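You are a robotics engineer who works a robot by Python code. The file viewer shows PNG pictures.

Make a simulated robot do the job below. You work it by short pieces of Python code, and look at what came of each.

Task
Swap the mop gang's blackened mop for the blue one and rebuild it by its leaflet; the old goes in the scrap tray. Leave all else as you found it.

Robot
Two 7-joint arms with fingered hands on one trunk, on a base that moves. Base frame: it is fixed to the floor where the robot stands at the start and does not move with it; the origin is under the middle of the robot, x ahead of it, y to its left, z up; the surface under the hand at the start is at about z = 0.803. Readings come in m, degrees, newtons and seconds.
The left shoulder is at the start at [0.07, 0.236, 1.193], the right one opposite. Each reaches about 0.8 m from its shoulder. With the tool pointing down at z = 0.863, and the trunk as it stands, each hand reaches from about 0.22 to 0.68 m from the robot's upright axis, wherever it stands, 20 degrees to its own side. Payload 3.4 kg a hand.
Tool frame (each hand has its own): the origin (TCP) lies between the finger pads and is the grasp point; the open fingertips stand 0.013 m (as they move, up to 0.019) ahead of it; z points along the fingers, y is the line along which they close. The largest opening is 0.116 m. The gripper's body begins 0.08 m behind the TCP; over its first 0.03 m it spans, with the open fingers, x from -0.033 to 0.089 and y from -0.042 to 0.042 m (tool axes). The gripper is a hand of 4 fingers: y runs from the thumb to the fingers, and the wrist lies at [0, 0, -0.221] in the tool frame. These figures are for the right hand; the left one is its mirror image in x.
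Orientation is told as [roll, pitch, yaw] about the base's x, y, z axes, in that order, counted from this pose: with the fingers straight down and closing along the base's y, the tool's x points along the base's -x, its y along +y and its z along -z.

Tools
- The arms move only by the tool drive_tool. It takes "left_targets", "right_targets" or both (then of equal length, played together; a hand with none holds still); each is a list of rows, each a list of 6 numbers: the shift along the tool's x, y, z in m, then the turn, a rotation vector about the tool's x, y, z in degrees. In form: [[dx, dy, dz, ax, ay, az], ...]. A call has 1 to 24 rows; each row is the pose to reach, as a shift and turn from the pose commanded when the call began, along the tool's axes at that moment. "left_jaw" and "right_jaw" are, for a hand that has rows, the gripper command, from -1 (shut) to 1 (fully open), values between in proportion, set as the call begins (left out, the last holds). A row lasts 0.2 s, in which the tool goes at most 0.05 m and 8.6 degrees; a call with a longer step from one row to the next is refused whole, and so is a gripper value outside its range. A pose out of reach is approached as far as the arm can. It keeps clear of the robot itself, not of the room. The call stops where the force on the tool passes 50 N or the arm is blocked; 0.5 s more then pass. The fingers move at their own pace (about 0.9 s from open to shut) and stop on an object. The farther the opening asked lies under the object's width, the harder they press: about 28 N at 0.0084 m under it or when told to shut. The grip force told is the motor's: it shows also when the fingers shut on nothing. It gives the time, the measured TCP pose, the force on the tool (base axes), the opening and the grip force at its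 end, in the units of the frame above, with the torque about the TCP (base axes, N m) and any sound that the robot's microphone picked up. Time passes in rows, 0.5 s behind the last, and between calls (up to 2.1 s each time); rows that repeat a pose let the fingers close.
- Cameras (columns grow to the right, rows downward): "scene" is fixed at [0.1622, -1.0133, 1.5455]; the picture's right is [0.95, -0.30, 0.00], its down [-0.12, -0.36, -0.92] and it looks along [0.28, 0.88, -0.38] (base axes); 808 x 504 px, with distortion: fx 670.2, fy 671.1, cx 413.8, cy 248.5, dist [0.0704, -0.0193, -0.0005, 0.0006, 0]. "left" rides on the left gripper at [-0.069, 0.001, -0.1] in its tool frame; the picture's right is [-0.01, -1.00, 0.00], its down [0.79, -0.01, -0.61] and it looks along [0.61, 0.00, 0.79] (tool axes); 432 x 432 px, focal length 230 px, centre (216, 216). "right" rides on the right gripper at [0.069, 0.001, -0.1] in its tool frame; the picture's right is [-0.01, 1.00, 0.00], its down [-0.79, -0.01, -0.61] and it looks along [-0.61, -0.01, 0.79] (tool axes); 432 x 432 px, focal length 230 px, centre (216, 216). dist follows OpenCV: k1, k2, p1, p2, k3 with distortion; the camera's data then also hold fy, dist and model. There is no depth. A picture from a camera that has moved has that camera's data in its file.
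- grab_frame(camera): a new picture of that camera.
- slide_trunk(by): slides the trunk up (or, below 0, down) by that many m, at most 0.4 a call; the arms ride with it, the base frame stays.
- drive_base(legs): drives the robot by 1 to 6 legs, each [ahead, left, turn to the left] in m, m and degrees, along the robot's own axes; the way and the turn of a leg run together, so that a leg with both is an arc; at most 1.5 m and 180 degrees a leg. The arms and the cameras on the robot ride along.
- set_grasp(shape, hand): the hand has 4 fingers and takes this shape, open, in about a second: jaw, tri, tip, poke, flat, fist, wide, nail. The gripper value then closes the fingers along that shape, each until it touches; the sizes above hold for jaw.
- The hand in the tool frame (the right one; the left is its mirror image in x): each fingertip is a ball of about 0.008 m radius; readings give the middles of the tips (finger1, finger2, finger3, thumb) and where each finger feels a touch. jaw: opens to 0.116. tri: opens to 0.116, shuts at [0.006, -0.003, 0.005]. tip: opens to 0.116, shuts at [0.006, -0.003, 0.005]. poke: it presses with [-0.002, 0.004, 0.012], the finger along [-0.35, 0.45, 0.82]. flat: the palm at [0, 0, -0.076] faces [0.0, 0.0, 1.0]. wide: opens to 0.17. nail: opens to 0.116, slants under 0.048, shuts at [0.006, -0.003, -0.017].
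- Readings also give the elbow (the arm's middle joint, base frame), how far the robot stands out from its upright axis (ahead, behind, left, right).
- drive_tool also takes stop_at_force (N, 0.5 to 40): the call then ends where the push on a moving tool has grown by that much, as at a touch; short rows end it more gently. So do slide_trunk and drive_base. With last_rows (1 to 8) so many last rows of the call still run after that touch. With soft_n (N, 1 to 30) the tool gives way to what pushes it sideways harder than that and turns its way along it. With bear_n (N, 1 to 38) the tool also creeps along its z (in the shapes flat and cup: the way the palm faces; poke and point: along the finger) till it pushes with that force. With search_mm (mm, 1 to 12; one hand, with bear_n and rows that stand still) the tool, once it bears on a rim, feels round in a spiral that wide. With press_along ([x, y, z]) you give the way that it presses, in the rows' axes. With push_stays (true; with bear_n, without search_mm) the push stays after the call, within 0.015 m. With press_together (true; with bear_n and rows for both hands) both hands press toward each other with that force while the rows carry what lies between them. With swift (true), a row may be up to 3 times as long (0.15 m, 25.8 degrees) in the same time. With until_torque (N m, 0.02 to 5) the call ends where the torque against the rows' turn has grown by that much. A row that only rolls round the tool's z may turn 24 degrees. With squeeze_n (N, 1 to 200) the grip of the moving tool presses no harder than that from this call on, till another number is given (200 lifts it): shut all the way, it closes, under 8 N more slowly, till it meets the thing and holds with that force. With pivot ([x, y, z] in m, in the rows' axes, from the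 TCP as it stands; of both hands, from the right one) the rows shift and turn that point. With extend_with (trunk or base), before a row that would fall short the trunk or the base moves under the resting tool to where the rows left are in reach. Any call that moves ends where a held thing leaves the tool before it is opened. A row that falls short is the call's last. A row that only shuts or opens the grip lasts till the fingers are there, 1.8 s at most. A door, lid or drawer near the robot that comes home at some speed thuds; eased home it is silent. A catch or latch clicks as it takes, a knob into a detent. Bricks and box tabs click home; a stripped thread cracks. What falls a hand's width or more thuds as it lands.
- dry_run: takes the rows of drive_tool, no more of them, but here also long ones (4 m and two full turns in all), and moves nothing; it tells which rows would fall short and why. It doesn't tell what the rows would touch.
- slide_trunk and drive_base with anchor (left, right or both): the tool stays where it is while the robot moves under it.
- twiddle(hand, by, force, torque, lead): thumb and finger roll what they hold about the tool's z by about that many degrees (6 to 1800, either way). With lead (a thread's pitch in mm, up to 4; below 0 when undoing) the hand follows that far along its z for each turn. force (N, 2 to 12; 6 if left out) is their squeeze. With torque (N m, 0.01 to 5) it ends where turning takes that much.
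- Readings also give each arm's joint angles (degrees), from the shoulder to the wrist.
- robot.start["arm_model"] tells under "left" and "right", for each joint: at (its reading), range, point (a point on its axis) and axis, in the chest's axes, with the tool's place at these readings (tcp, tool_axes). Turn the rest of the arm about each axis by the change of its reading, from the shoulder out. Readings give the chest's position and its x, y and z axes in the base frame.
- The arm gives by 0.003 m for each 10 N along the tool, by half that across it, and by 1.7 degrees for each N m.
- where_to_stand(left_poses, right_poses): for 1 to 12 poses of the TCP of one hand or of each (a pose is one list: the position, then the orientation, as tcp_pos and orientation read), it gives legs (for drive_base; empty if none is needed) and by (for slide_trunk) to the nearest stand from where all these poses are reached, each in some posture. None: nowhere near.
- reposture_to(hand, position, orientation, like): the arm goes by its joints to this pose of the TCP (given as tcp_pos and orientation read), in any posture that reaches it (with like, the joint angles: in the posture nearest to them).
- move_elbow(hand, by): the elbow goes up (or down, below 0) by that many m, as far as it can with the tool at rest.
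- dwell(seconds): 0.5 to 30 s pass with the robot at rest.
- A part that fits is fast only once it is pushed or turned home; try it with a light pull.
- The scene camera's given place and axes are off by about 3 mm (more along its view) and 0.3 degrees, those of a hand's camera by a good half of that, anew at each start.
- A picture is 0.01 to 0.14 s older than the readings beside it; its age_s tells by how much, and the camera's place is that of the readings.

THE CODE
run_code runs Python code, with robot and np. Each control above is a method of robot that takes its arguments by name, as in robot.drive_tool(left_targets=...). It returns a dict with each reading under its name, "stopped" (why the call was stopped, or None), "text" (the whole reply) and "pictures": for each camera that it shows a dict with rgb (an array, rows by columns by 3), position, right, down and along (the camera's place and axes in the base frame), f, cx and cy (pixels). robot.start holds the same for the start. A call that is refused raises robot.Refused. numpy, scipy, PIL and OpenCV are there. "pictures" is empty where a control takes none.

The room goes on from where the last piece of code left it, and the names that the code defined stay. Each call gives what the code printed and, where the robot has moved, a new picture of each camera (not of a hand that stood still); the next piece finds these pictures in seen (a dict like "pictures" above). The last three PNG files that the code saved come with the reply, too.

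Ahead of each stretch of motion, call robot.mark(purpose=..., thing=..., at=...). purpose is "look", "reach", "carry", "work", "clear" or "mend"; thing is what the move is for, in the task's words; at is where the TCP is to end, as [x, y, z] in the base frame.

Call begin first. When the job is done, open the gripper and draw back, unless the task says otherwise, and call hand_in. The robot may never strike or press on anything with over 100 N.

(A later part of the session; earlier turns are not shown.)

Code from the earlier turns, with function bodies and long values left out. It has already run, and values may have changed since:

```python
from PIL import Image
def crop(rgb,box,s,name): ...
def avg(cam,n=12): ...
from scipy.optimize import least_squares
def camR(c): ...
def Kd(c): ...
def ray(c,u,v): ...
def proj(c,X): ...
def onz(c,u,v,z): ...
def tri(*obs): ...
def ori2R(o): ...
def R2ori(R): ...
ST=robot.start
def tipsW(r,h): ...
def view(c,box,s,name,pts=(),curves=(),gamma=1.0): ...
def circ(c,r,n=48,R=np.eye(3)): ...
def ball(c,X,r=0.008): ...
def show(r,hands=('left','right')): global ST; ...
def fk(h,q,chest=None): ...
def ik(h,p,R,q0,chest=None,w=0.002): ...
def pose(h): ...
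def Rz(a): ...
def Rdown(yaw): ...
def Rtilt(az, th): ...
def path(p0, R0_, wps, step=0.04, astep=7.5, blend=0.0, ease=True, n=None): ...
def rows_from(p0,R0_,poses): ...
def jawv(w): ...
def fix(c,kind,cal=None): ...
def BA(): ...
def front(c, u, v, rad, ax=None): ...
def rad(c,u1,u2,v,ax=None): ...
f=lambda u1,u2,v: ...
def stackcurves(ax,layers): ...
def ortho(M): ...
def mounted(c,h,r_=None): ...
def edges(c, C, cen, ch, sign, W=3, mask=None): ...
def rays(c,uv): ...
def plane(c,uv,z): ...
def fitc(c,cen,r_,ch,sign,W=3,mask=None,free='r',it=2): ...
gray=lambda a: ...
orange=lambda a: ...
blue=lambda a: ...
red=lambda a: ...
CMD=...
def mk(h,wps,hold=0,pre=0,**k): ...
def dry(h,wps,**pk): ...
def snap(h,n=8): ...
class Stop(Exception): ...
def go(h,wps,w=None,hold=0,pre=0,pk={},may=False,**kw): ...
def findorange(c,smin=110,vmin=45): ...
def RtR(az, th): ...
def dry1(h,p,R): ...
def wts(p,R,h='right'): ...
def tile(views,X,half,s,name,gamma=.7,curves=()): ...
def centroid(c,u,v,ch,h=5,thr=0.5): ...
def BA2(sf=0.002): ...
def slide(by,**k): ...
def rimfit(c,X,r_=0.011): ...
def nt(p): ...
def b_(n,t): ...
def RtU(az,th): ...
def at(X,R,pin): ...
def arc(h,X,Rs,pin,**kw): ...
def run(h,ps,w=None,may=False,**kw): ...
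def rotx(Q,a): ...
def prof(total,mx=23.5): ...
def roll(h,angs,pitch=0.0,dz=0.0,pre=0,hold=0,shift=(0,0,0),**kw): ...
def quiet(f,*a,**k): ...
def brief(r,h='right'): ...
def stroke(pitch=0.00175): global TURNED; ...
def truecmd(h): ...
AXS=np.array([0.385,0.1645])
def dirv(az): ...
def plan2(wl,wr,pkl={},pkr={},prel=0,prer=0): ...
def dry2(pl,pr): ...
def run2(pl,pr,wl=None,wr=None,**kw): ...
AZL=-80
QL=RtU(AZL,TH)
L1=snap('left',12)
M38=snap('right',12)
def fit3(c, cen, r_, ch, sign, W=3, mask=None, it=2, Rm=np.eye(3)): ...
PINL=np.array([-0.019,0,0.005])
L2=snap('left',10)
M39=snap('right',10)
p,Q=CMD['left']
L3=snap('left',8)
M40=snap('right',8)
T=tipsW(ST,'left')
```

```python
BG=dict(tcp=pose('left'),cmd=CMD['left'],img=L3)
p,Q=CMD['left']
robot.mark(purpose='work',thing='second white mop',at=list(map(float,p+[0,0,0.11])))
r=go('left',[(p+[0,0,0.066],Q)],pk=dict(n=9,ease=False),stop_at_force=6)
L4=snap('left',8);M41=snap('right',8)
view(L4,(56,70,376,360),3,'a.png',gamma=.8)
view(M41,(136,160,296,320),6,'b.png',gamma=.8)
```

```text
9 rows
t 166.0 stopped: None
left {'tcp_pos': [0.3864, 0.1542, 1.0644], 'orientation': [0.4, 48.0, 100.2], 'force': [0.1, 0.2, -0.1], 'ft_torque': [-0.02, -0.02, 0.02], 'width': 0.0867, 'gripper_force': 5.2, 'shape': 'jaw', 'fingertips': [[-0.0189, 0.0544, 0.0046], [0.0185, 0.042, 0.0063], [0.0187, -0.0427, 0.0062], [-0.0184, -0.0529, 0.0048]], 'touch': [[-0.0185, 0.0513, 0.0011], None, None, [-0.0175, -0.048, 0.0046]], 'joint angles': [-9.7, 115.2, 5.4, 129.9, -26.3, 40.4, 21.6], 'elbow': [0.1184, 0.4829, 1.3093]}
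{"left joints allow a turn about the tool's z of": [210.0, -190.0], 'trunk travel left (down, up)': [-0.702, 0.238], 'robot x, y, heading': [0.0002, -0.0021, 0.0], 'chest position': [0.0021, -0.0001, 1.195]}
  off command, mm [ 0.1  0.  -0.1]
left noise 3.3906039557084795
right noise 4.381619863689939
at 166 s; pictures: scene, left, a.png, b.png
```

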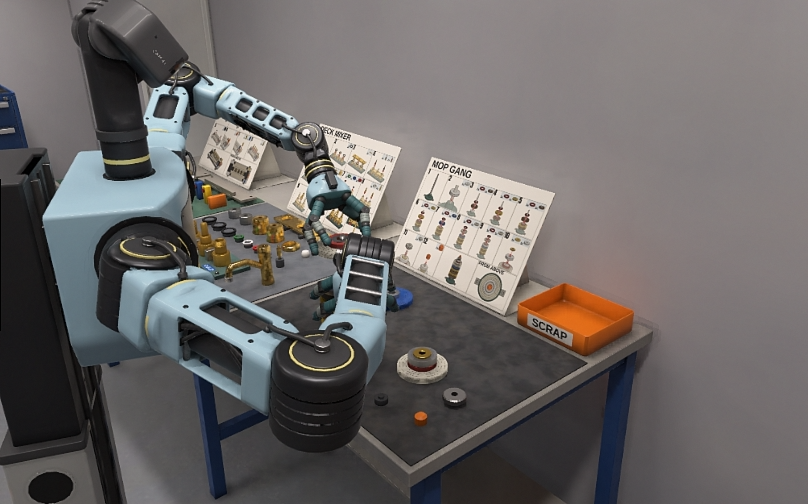

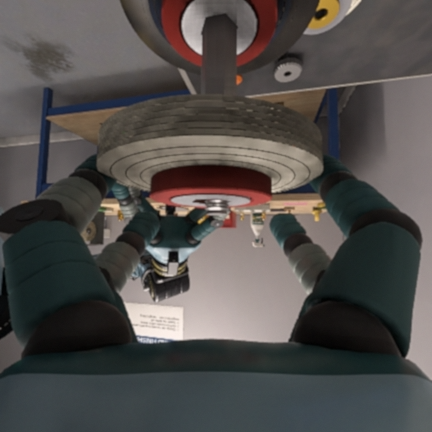

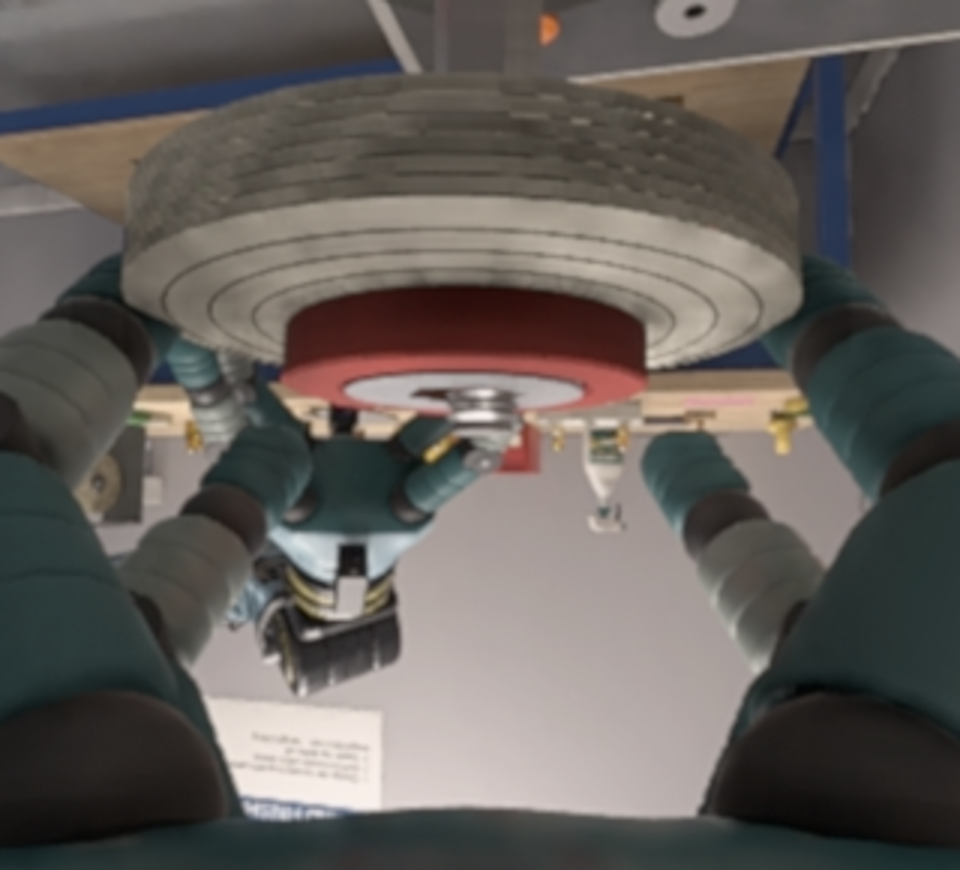

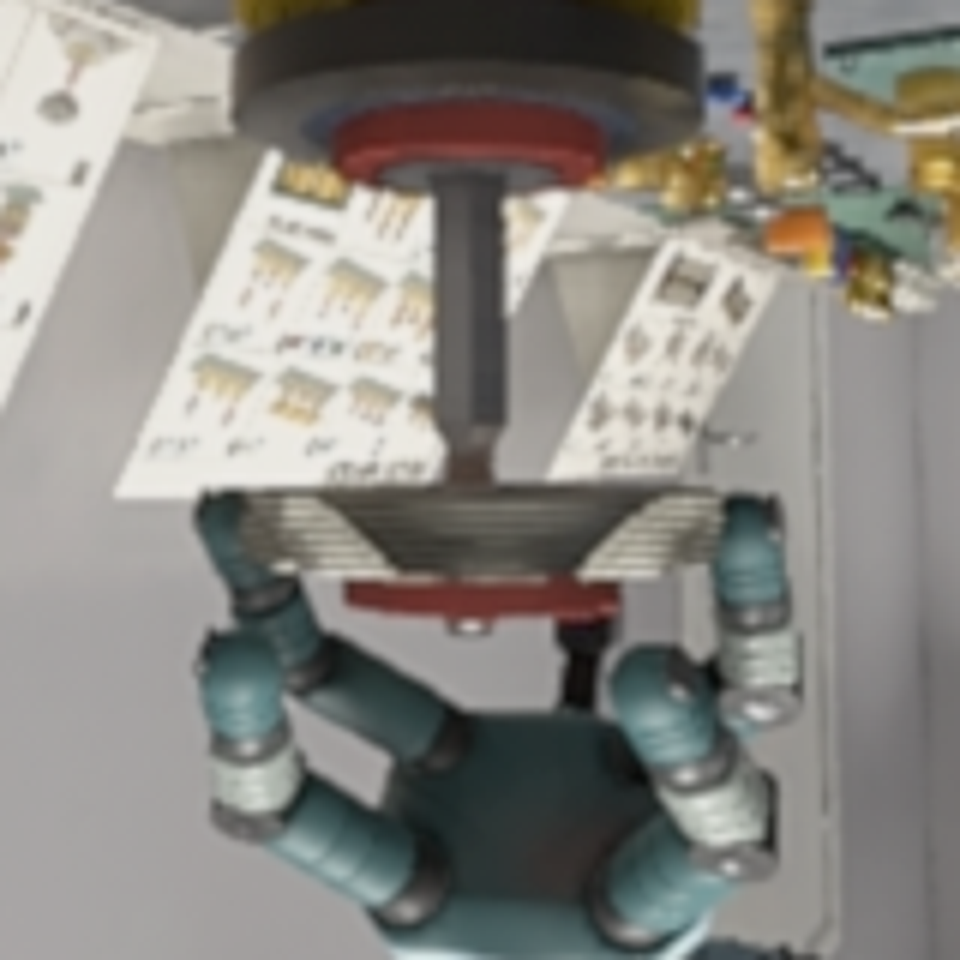

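```python
PB=np.array([0.365,0.332]);p,Q=CMD['left'];X=p+Q@PINL
robot.mark(purpose='carry',thing='second white mop',at=list(map(float,at([*PB,0.813],Q,PINL)[0])))
wp=[at(X+[0,0,0.055],Q,PINL),at([0.368,0.322,1.085],Q,PINL),at([*PB,0.824],Q,PINL)]
pk=dict(step=0.032,blend=0.5)
rows,_=mk('left',wp,**pk);t=robot.dry_run(left_targets=rows)['text'];print(len(rows),t)
if t.startswith('every'):
    r=go('left',wp,pk=pk)
    L5=snap('left',8);view(L5,(56,70,376,360),3,'a.png',gamma=.8)
```

```text
16 every row is in reach
left fingertips at the last pose, as now bent (base frame): [[0.311, 0.323, 0.824], [0.329, 0.3, 0.852], [0.411, 0.314, 0.852], [0.418, 0.341, 0.825]]
16 rows
t 169.8 stopped: None
left {'tcp_pos': [0.3678, 0.3234, 0.8429], 'orientation': [0.4, 48.3, 100.2], 'force': [-0.1, -0.3, -1.2], 'ft_torque': [0.02, -0.01, -0.02], 'width': 0.0757, 'gripper_force': 9.0, 'shape': 'jaw', 'fingertips': [[-0.0198, 0.0541, 0.0042], [0.0188, 0.0355, 0.0053], [0.0186, -0.0368, 0.0051], [-0.0185, -0.0518, 0.0045]], 'touch': [[-0.0191, 0.0515, 0.0011], None, None, [-0.0184, -0.0479, 0.0044]], 'joint angles': [16.5, 88.9, -53.2, 98.9, -36.5, 52.0, -17.2], 'elbow': [0.0957, 0.5094, 1.1723]}
{"left joints allow a turn about the tool's z of": [150.0, -190.0], 'trunk travel left (down, up)': [-0.702, 0.238], 'robot x, y, heading': [0.0002, -0.0021, 0.0], 'chest position': [0.0016, 0.0014, 1.1943]}
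  off command, mm [1.2 0.3 1.4]
left noise 2.7966210022984104
at 170 s; pictures: scene, left, a.png
```

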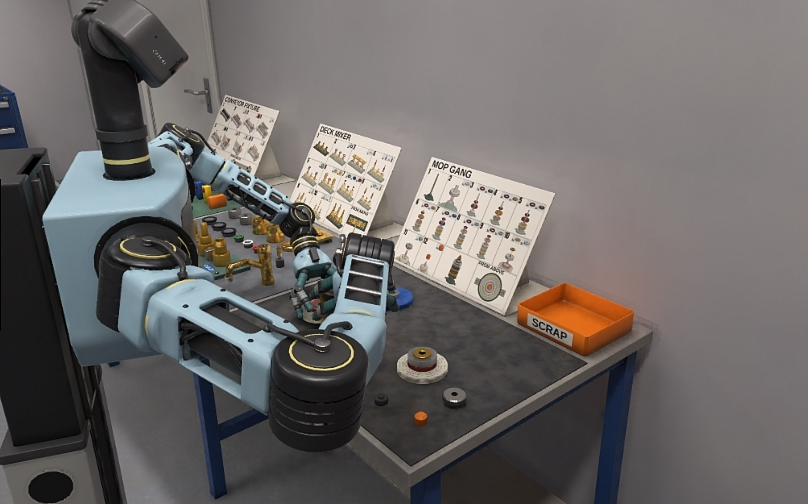

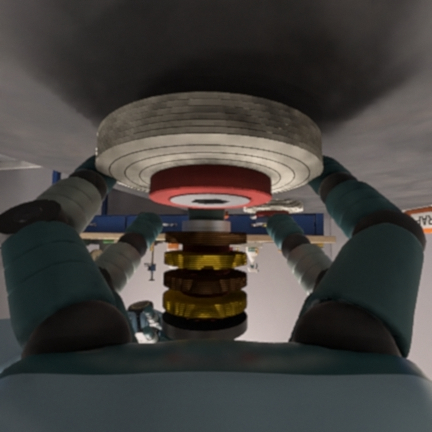

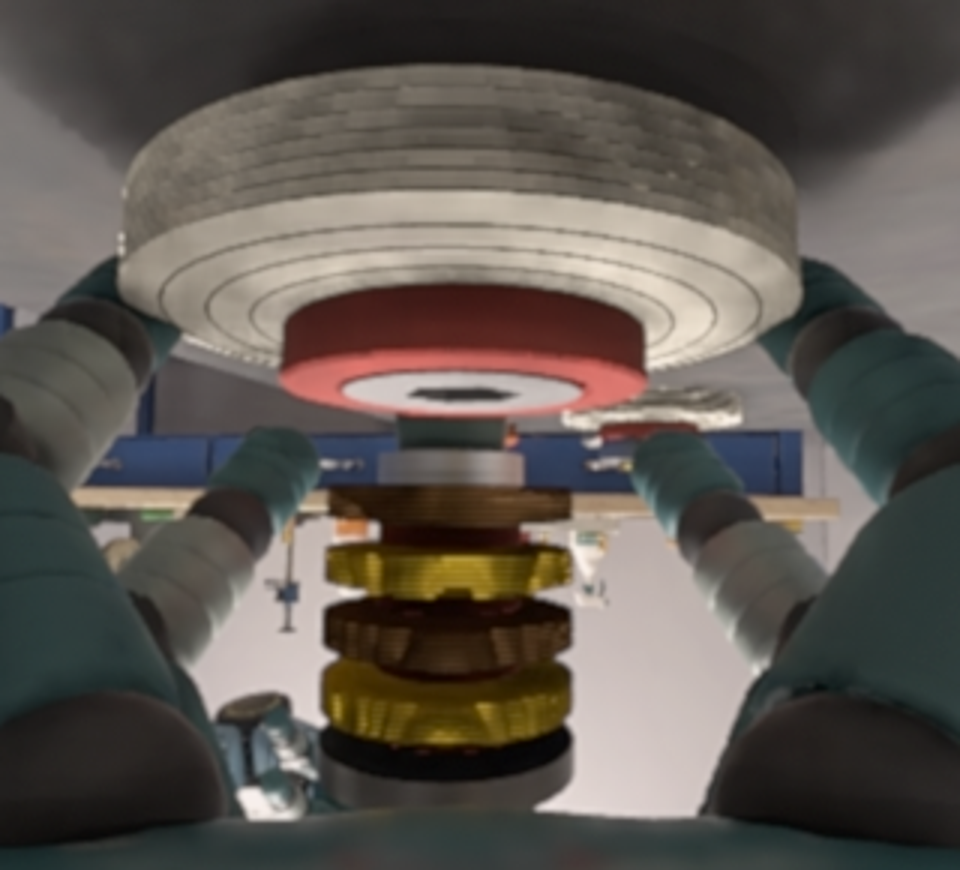

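```python
p,Q=CMD['left']
r=go('left',[(p+[0,0,-0.02],Q)],pk=dict(n=6,ease=False),stop_at_force=2,may=True)
T=tipsW(ST,'left');print(T[[0,3]].mean(0)); BP=dict(tcp=pose('left'))
L6=snap('left',6);view(L6,(56,70,376,360),3,'a.png',gamma=.8)
```

```text
6 rows
t 171.7 stopped: stopped in row 6 (left hand): the force on the tool changed by as much as was asked; the commanded pose now lies on the row's line, as far along as the tool got
left {'tcp_pos': [0.3672, 0.3242, 0.8279], 'orientation': [0.1, 48.2, 99.9], 'force': [0.0, -1.2, 1.1], 'ft_torque': [-0.07, -0.09, -0.07], 'width': 0.0845, 'gripper_force': 3.8, 'shape': 'jaw', 'fingertips': [[-0.0192, 0.0556, 0.0039], [0.0189, 0.0435, 0.0064], [0.0184, -0.0442, 0.0056], [-0.0173, -0.053, 0.0035]], 'touch': [[-0.0179, 0.0519, 0.0008], None, None, [-0.0193, -0.0498, 0.0064]], 'joint angles': [15.8, 86.9, -53.6, 97.0, -37.1, 51.6, -18.6], 'elbow': [0.0965, 0.5084, 1.1642]}
{"left joints allow a turn about the tool's z of": [150.0, -190.0], 'trunk travel left (down, up)': [-0.701, 0.239], 'robot x, y, heading': [0.0002, -0.0021, 0.0], 'chest position': [0.0015, 0.0013, 1.1942], 'stopped in row 6 (left hand)': "the force on the tool changed by as much as was asked; the commanded pose now lies on the row's line, as far along as the tool got"}
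  off command, mm [0.6 1.1 6.4]
[0.3643 0.3332 0.8118]
left noise 3.9088699848567763
at 172 s; pictures: scene, left, a.png
```

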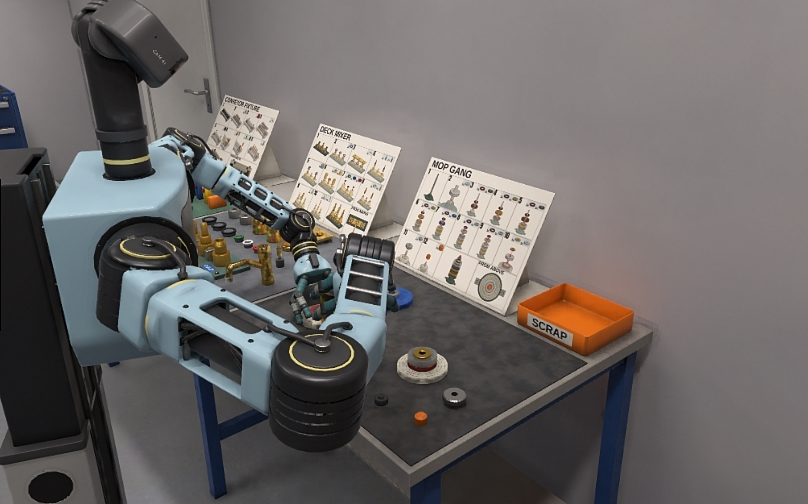

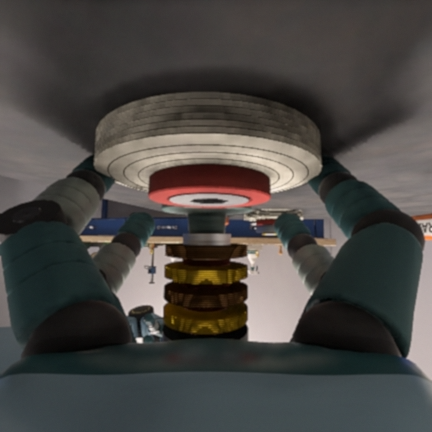

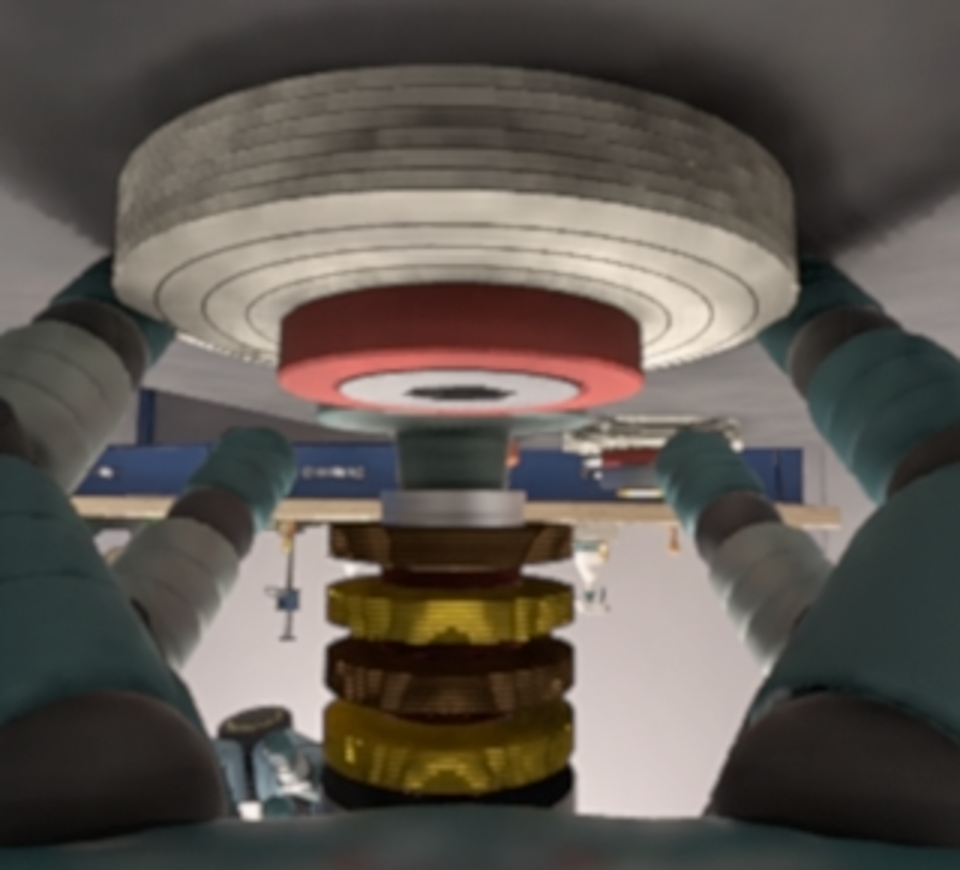

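```python
p,Q=CMD['left'];X=p+Q@PINL; CMD['left']=(truecmd('left'),QL)
robot.mark(purpose='reach',thing='red spacer',at=list(map(float,at([*AXS,0.971],QL,PINL)[0])))
r=go('left',[at(X+[0,0,0.06],QL,PINL),at(np.r_[AXS,0.99]-0.085*dirv(AZL),QL,PINL),at(np.r_[AXS,0.985]-0.045*dirv(AZL),QL,PINL)],w=0.116,pre=1,pk=dict(step=0.04,blend=0.7),squeeze_n=200)
L7=snap('left',10)
view(L7,(76,70,356,330),4,'a.png',gamma=.6,curves=stackcurves(AXS,[(0.9635,.0506),(0.9635,.0285),(0.9735,.0285),(0.9735,.018)]))
print(fit3(L7,[*AXS,0.9735],.018,red,1,W=3))
```

```text
9 rows
t 174.9 stopped: None
left {'tcp_pos': [0.376, 0.1999, 1.0019], 'orientation': [0.4, 48.1, 100.2], 'force': [0.2, -1.1, 0.2], 'ft_torque': [0.0, 0.0, -0.01], 'width': 0.1155, 'gripper_force': 0.2, 'shape': 'jaw', 'fingertips': [[-0.019, 0.066, 0.0051], [0.0189, 0.0665, 0.0045], [0.019, -0.0659, 0.0052], [-0.0178, -0.0656, 0.0041]], 'joint angles': [19.2, 96.4, -30.6, 127.7, -47.9, 48.8, 23.8], 'elbow': [0.088, 0.5101, 1.2208]}
{"left joints allow a turn about the tool's z of": [190.0, -210.0], 'trunk travel left (down, up)': [-0.701, 0.239], 'robot x, y, heading': [0.0002, -0.0021, 0.0], 'chest position': [0.0016, 0.0011, 1.1943]}
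  off command, mm [-2.7 -0.1 -0.6]
left noise 3.626435006344811
(array([0.3818, 0.1768, 0.9789]), 137, 0.14)
at 175 s; pictures: scene, left, a.png
```

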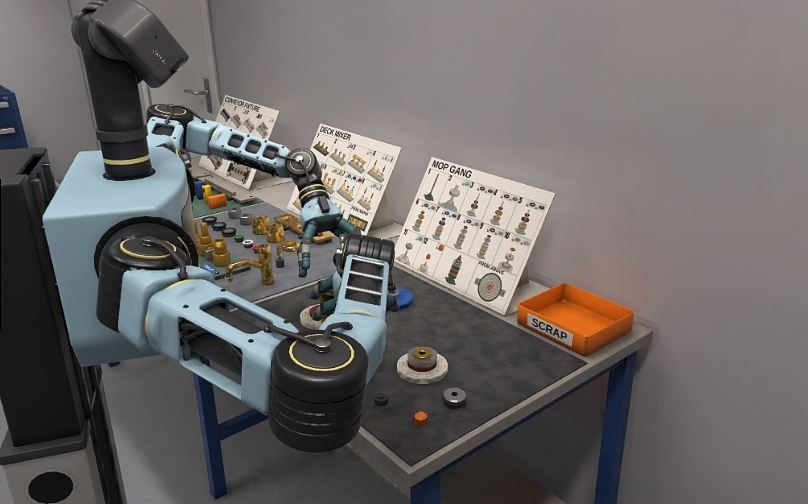

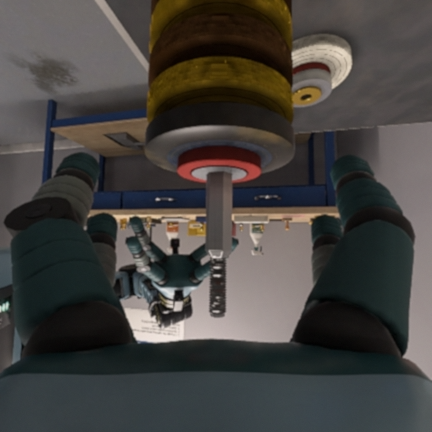

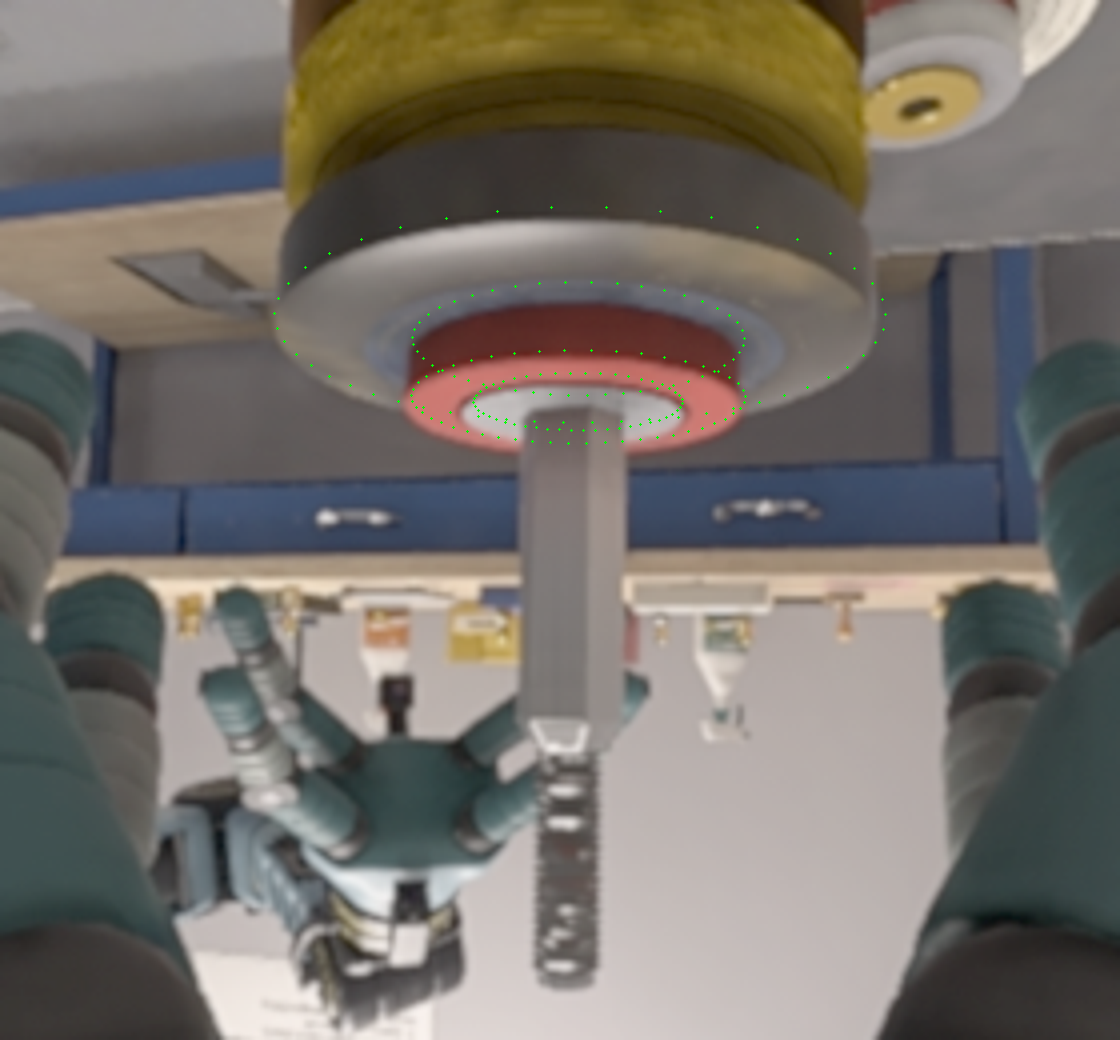

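```python
r=go('left',[at([0.3853,0.1642,0.980],QL,PINL)],w=0.068,pk=dict(step=0.02))
p,Q=CMD['left']
r=go('left',[(p+[0,0,-0.012],Q)],pk=dict(n=6,ease=False),stop_at_force=1.5,may=True)
T=tipsW(ST,'left');print(T[[0,3]],T[[0,3]].mean(0))
L8=snap('left',10);M42=snap('right',8)
view(L8,(106,100,326,260),5,'a.png',gamma=.6,pts=T,curves=stackcurves(AXS,[(0.9655,.0285),(0.974,.0285)]))
view(M42,(166,150,266,230),10,'b.png',gamma=.6,pts=T)
```

```text
4 rows
t 176.2 stopped: None
left {'tcp_pos': [0.3861, 0.1559, 0.9977], 'orientation': [0.4, 48.1, 100.2], 'force': [0.3, 0.0, 0.0], 'ft_torque': [0.01, 0.02, 0.0], 'width': 0.0592, 'gripper_force': 0.0, 'shape': 'jaw', 'fingertips': [[-0.0189, 0.0375, 0.0051], [0.0193, 0.0366, 0.0048], [0.0195, -0.0361, 0.0046], [-0.0177, -0.0392, 0.0052]], 'joint angles': [21.4, 80.8, -28.4, 129.2, -67.1, 53.8, 41.8], 'elbow': [0.1156, 0.5034, 1.1496]}
{"left joints allow a turn about the tool's z of": [220.0, -130.0], 'trunk travel left (down, up)': [-0.701, 0.239], 'robot x, y, heading': [0.0002, -0.0021, 0.0], 'chest position': [0.0016, 0.0009, 1.1943]}
  off command, mm [-0.8  0.6  0.2]
6 rows
t 177.9 stopped: stopped in row 6 (left hand): the force on the tool changed by as much as was asked; the commanded pose now lies on the row's line, as far along as the tool got
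left {'tcp_pos': [0.386, 0.1566, 0.9912], 'orientation': [0.4, 48.1, 100.2], 'force': [0.2, 0.2, -0.5], 'ft_torque': [-0.01, -0.04, 0.0], 'width': 0.0679, 'gripper_force': 0.1, 'shape': 'jaw', 'fingertips': [[-0.0191, 0.042, 0.0052], [0.0193, 0.0421, 0.0046], [0.0181, -0.0419, 0.0051], [-0.0181, -0.0419, 0.004]], 'joint angles': [20.8, 80.6, -28.9, 128.9, -67.6, 53.3, 41.1], 'elbow': [0.1154, 0.5058, 1.1504]}
{"left joints allow a turn about the tool's z of": [220.0, -130.0], 'trunk travel left (down, up)': [-0.701, 0.239], 'robot x, y, heading': [0.0002, -0.0021, 0.0], 'chest position': [0.002, 0.0011, 1.1942], 'stopped in row 6 (left hand)': "the force on the tool changed by as much as was asked; the commanded pose now lies on the row's line, as far along as the tool got"}
  off command, mm [-0.9  1.3  5.7]
[[0.343  0.1581 0.9737]
 [0.4256 0.1728 0.9749]] [0.3843 0.1654 0.9743]
left noise 2.474848636720327
right noise 2.1925642277964883
at 178 s; pictures: scene, left, a.png, b.png
```

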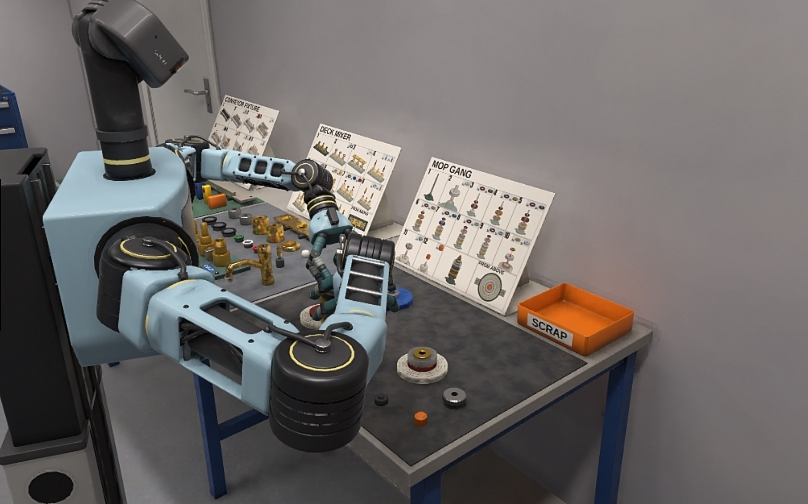

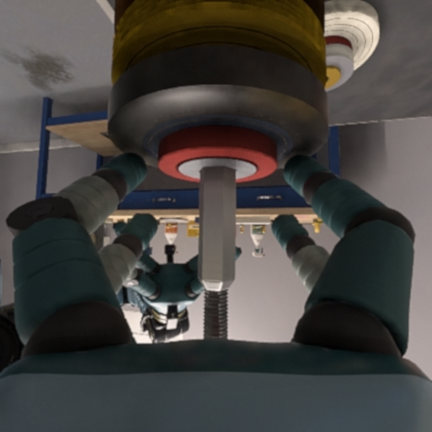

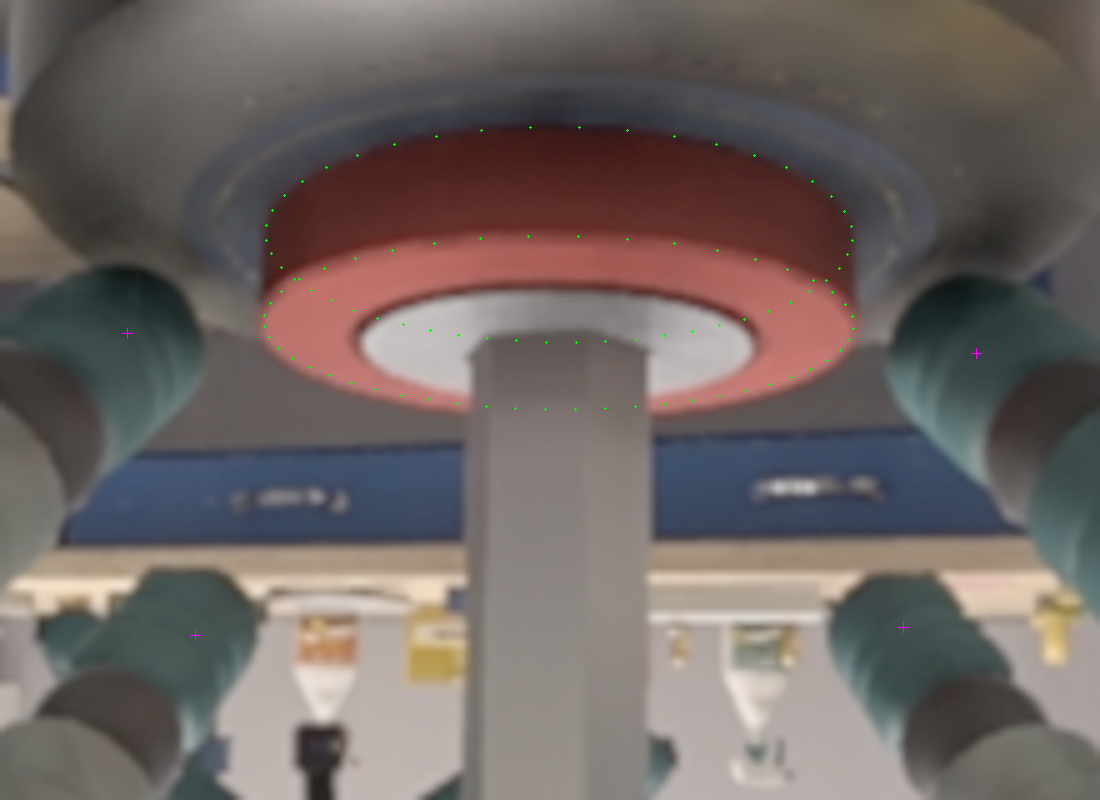

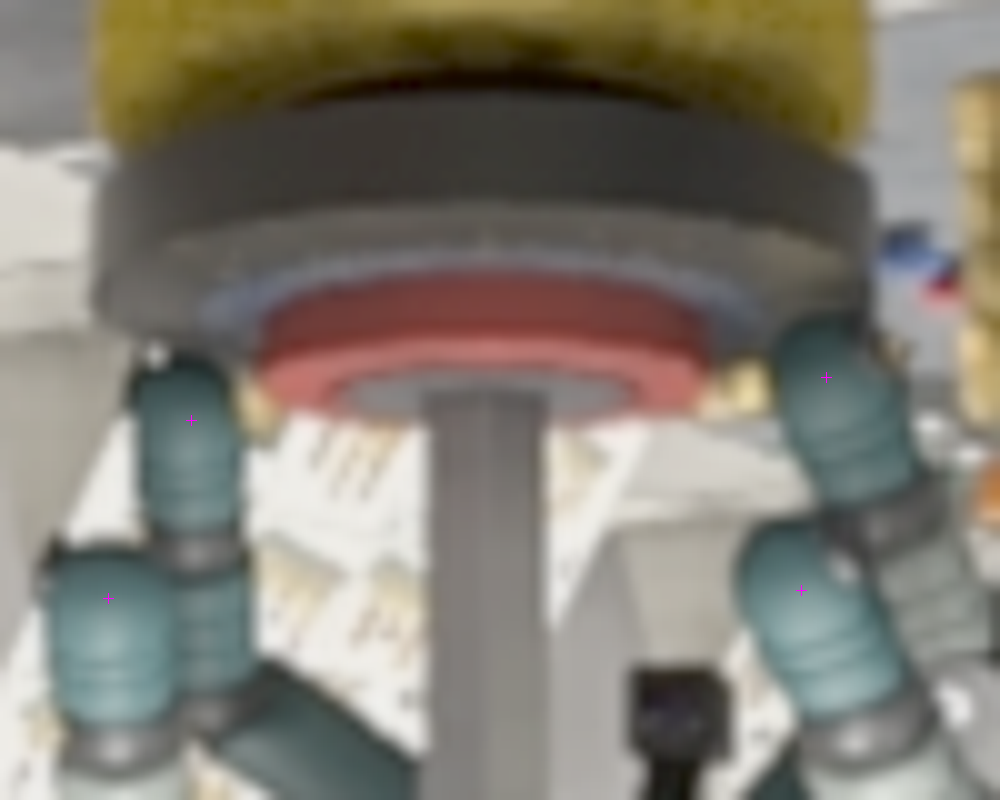

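```python
p,Q=CMD['left']
r=go('left',[(p+[0,0,-0.006],Q)],pk=dict(n=4,ease=False),stop_at_force=3.5,may=True)
T=tipsW(ST,'left');print(T[[0,3]],T[[0,3]].mean(0))
L9_=snap('left',10)
view(L9_,(106,100,326,260),5,'a.png',gamma=.6,pts=T,curves=stackcurves(AXS,[(0.9655,.0285),(0.974,.0285)]))
```

```text
4 rows
t 179.0 stopped: stopped in row 3 (left hand): the force on the tool changed by as much as was asked; the commanded pose now lies on the row's line, as far along as the tool got
left {'tcp_pos': [0.3849, 0.1555, 0.9914], 'orientation': [0.4, 48.1, 100.2], 'force': [-0.6, -0.3, -0.5], 'ft_torque': [0.01, 0.0, 0.02], 'width': 0.0682, 'gripper_force': 0.0, 'shape': 'jaw', 'fingertips': [[-0.0191, 0.042, 0.0052], [0.0193, 0.0421, 0.0046], [0.0181, -0.0419, 0.0051], [-0.0181, -0.0419, 0.004]], 'joint angles': [20.8, 80.6, -28.9, 129.0, -67.7, 53.2, 41.3], 'elbow': [0.1154, 0.5058, 1.1504]}
{"left joints allow a turn about the tool's z of": [220.0, -130.0], 'trunk travel left (down, up)': [-0.701, 0.239], 'robot x, y, heading': [0.0002, -0.0021, 0.0], 'chest position': [0.002, 0.0011, 1.1942], 'stopped in row 3 (left hand)': "the force on the tool changed by as much as was asked; the commanded pose now lies on the row's line, as far along as the tool got"}
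  off command, mm [-1.1 -1.1  6.2]
[[0.3419 0.157  0.9739]
 [0.4245 0.1717 0.9751]] [0.3832 0.1643 0.9745]
left noise 2.5201573782937823
at 179 s; pictures: scene, a.png
```

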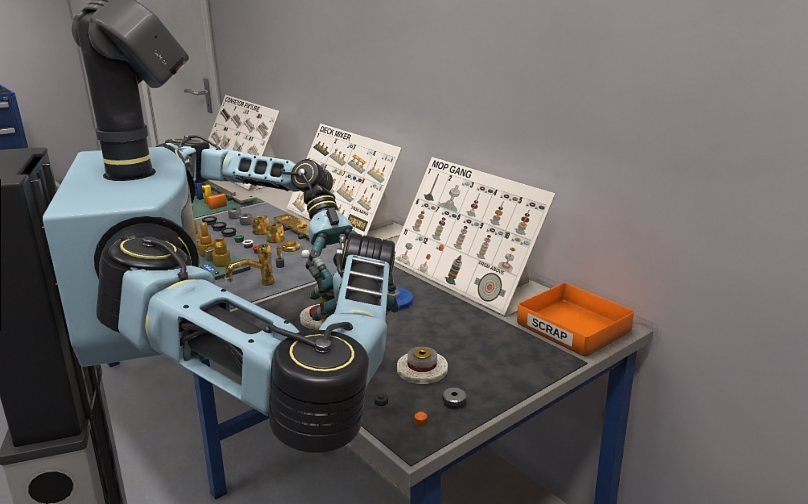

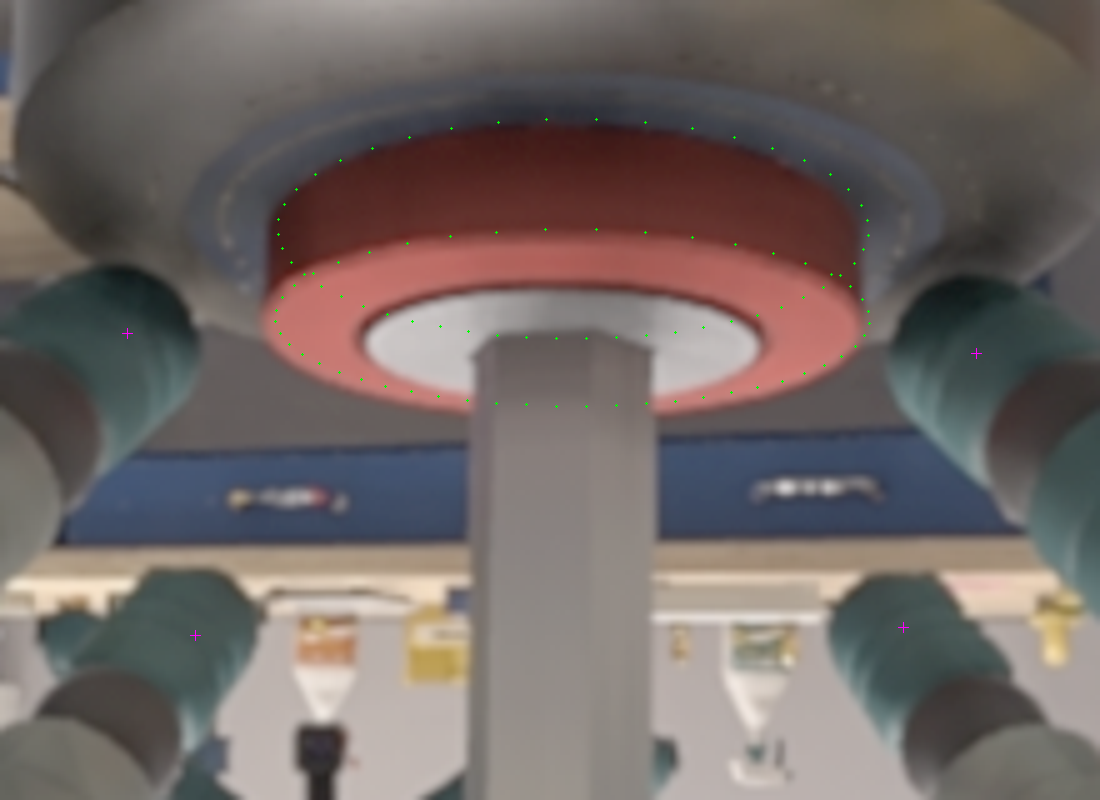

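```python
p,Q=CMD['left']
r=go('left',[(p+[0.0012,0,-0.001],Q)],w=0.0,hold=3,squeeze_n=4)
L10=snap('left',8); a=view(L10,(126,110,306,220),6,None,gamma=.6,pts=tipsW(ST,'left'))
Image.fromarray(a).save('a.png')
```

```text
4 rows
t 180.4 stopped: None
left {'tcp_pos': [0.3867, 0.153, 0.9905], 'orientation': [0.3, 48.1, 100.2], 'force': [-0.7, -1.1, 5.2], 'mean force': [-0.2, 0.16, 4.3], 'ft_torque': [0.05, 0.01, -0.06], 'width': 0.0486, 'gripper_force': 0.1, 'shape': 'jaw', 'fingertips': [[-0.0185, 0.036, 0.0046], [0.0193, 0.0248, 0.0051], [0.0194, -0.0254, 0.0044], [-0.0186, -0.0355, 0.0037]], 'touch': [[-0.0216, 0.0373, 0.0124], None, None, [-0.0219, -0.0371, 0.0105]], 'joint angles': [21.2, 79.8, -29.1, 128.6, -68.3, 53.7, 41.6], 'elbow': [0.1166, 0.5029, 1.142]}
{"left joints allow a turn about the tool's z of": [220.0, -130.0], 'trunk travel left (down, up)': [-0.701, 0.239], 'robot x, y, heading': [0.0002, -0.0021, 0.0], 'chest position': [0.0022, -0.0, 1.195]}
  off command, mm [ 0.6 -2.5  0.1]
left noise 2.9005668350037497
at 180 s; pictures: scene, left, a.png
```

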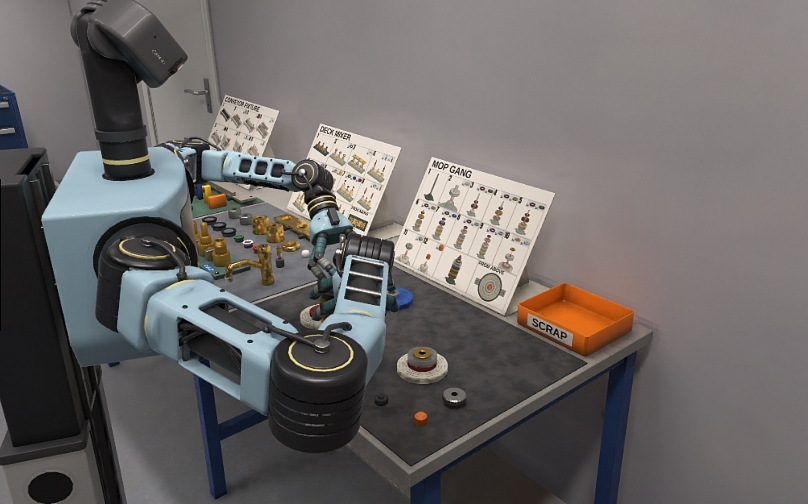

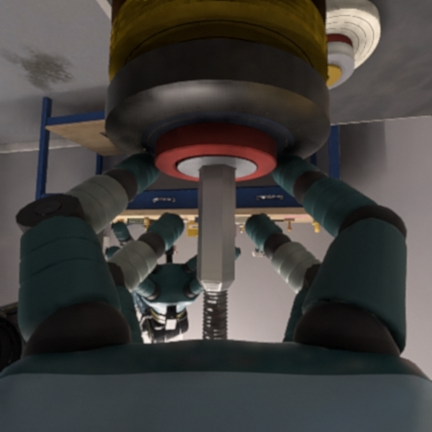

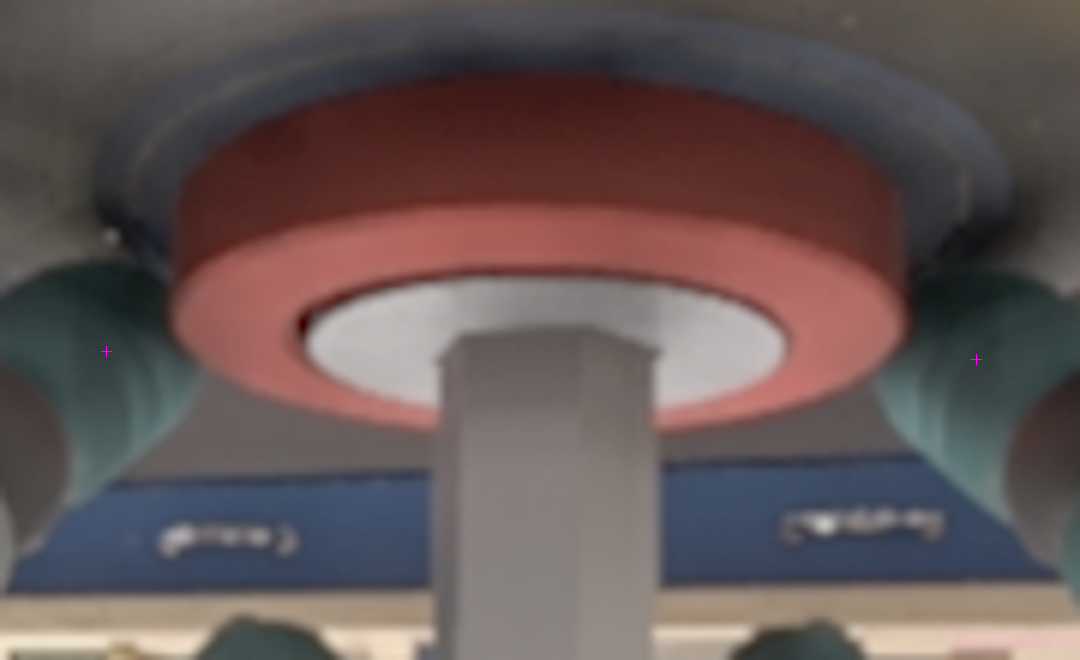

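```python
robot.mark(purpose='reach',thing='red spacer on the blackened mop',at=[0.3867,0.153,0.9905])
r=robot.dwell(seconds=0.5); show(r,('left',))
print(r['text'])
print(tipsW(ST,'left').round(4))
L11=snap('left'); R11=snap('right')
a=view(L11,(66,66,366,366),3,None); b=view(R11,(66,66,366,366),3,None)
Image.fromarray(np.hstack([a,b])).save('a.png')
```

```text
t 180.9 stopped: None
left {'tcp_pos': [0.3867, 0.153, 0.9905], 'orientation': [0.3, 48.1, 100.2], 'force': [-0.5, 0.3, 5.1], 'mean force': [-0.41, -0.52, 5.13], 'ft_torque': [0.02, -0.02, 0.0], 'width': 0.0428, 'gripper_force': 0.1, 'shape': 'jaw', 'fingertips': [[-0.0185, 0.036, 0.0046], [0.0191, 0.0172, 0.0055], [0.0198, -0.0158, 0.0051], [-0.0186, -0.0355, 0.0037]], 'touch': [[-0.0214, 0.0371, 0.012], None, None, [-0.0218, -0.0366, 0.0106]], 'joint angles': [21.2, 79.8, -29.1, 128.6, -68.3, 53.7, 41.6], 'elbow': [0.1166, 0.5029, 1.142]}
{'trunk travel left (down, up)': [-0.701, 0.239], 'robot x, y, heading': [0.0002, -0.0021, 0.0], 'chest position': [0.0022, -0.0, 1.195]}
clock: 180.9
left_tcp_pos: [0.3867, 0.153, 0.9905]
left_orientation: [0.3, 48.1, 100.2]
left_force: [-0.5, 0.3, 5.1]
left_mean force: [-0.41, -0.52, 5.13]
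left_ft_torque: [0.02, -0.02, 0.0]
left_width: 0.0428
left_gripper_force: 0.1
left_shape: jaw
left_fingertips: [[-0.0185, 0.036, 0.0046], [0.0191, 0.0172, 0.0055], [0.0198, -0.0158, 0.0051], [-0.0186, -0.0355, 0.0037]]
left_touch: [[-0.0214, 0.0371, 0.012], -, -, [-0.0218, -0.0366, 0.0106]]
left_joint angles: [21.2, 79.8, -29.1, 128.6, -68.3, 53.7, 41.6]
left_elbow: [0.1166, 0.5029, 1.142]
right_tcp_pos: [0.3687, -0.0081, 1.0163]
right_orientation: [-0.4, -48.2, 85.4]
right_force: [0.4, -0.2, -1.2]
right_mean force: [0.1, 0.17, 0.22]
right_ft_torque: [0.04, 0.01, -0.02]
right_width: 0.1156
right_gripper_force: 0.1
right_shape: tip
right_fingertips: [[0.0187, 0.0659, 0.0051], [-0.0195, 0.0657, 0.0049], [-0.0188, -0.066, 0.0054], [0.0189, -0.0663, 0.0049]]
right_joint angles: [76.6, 58.2, -82.4, 131.3, -84.6, 45.0, 71.8]
right_elbow: [0.235, -0.4548, 1.1583]
trunk travel left (down, up): [-0.701, 0.239]
robot x, y, heading: [0.0002, -0.0021, 0.0]
stands out: [0.446, 0.263, 0.574, 0.517]
chest position: [0.0022, -0.0, 1.195]
chest axes: [[1.0, 0.0, -0.0014], [0.0, 1.0, -0.0002], [0.0014, 0.0002, 1.0]]
[[0.3496 0.1555 0.9738]
 [0.3727 0.1334 1.0011]
 [0.4052 0.139  1.0018]
 [0.4199 0.1687 0.9741]]
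left noise 2.3629232698776743
right noise 4.320946530764814
at 181 s; pictures: scene, left, a.png
```

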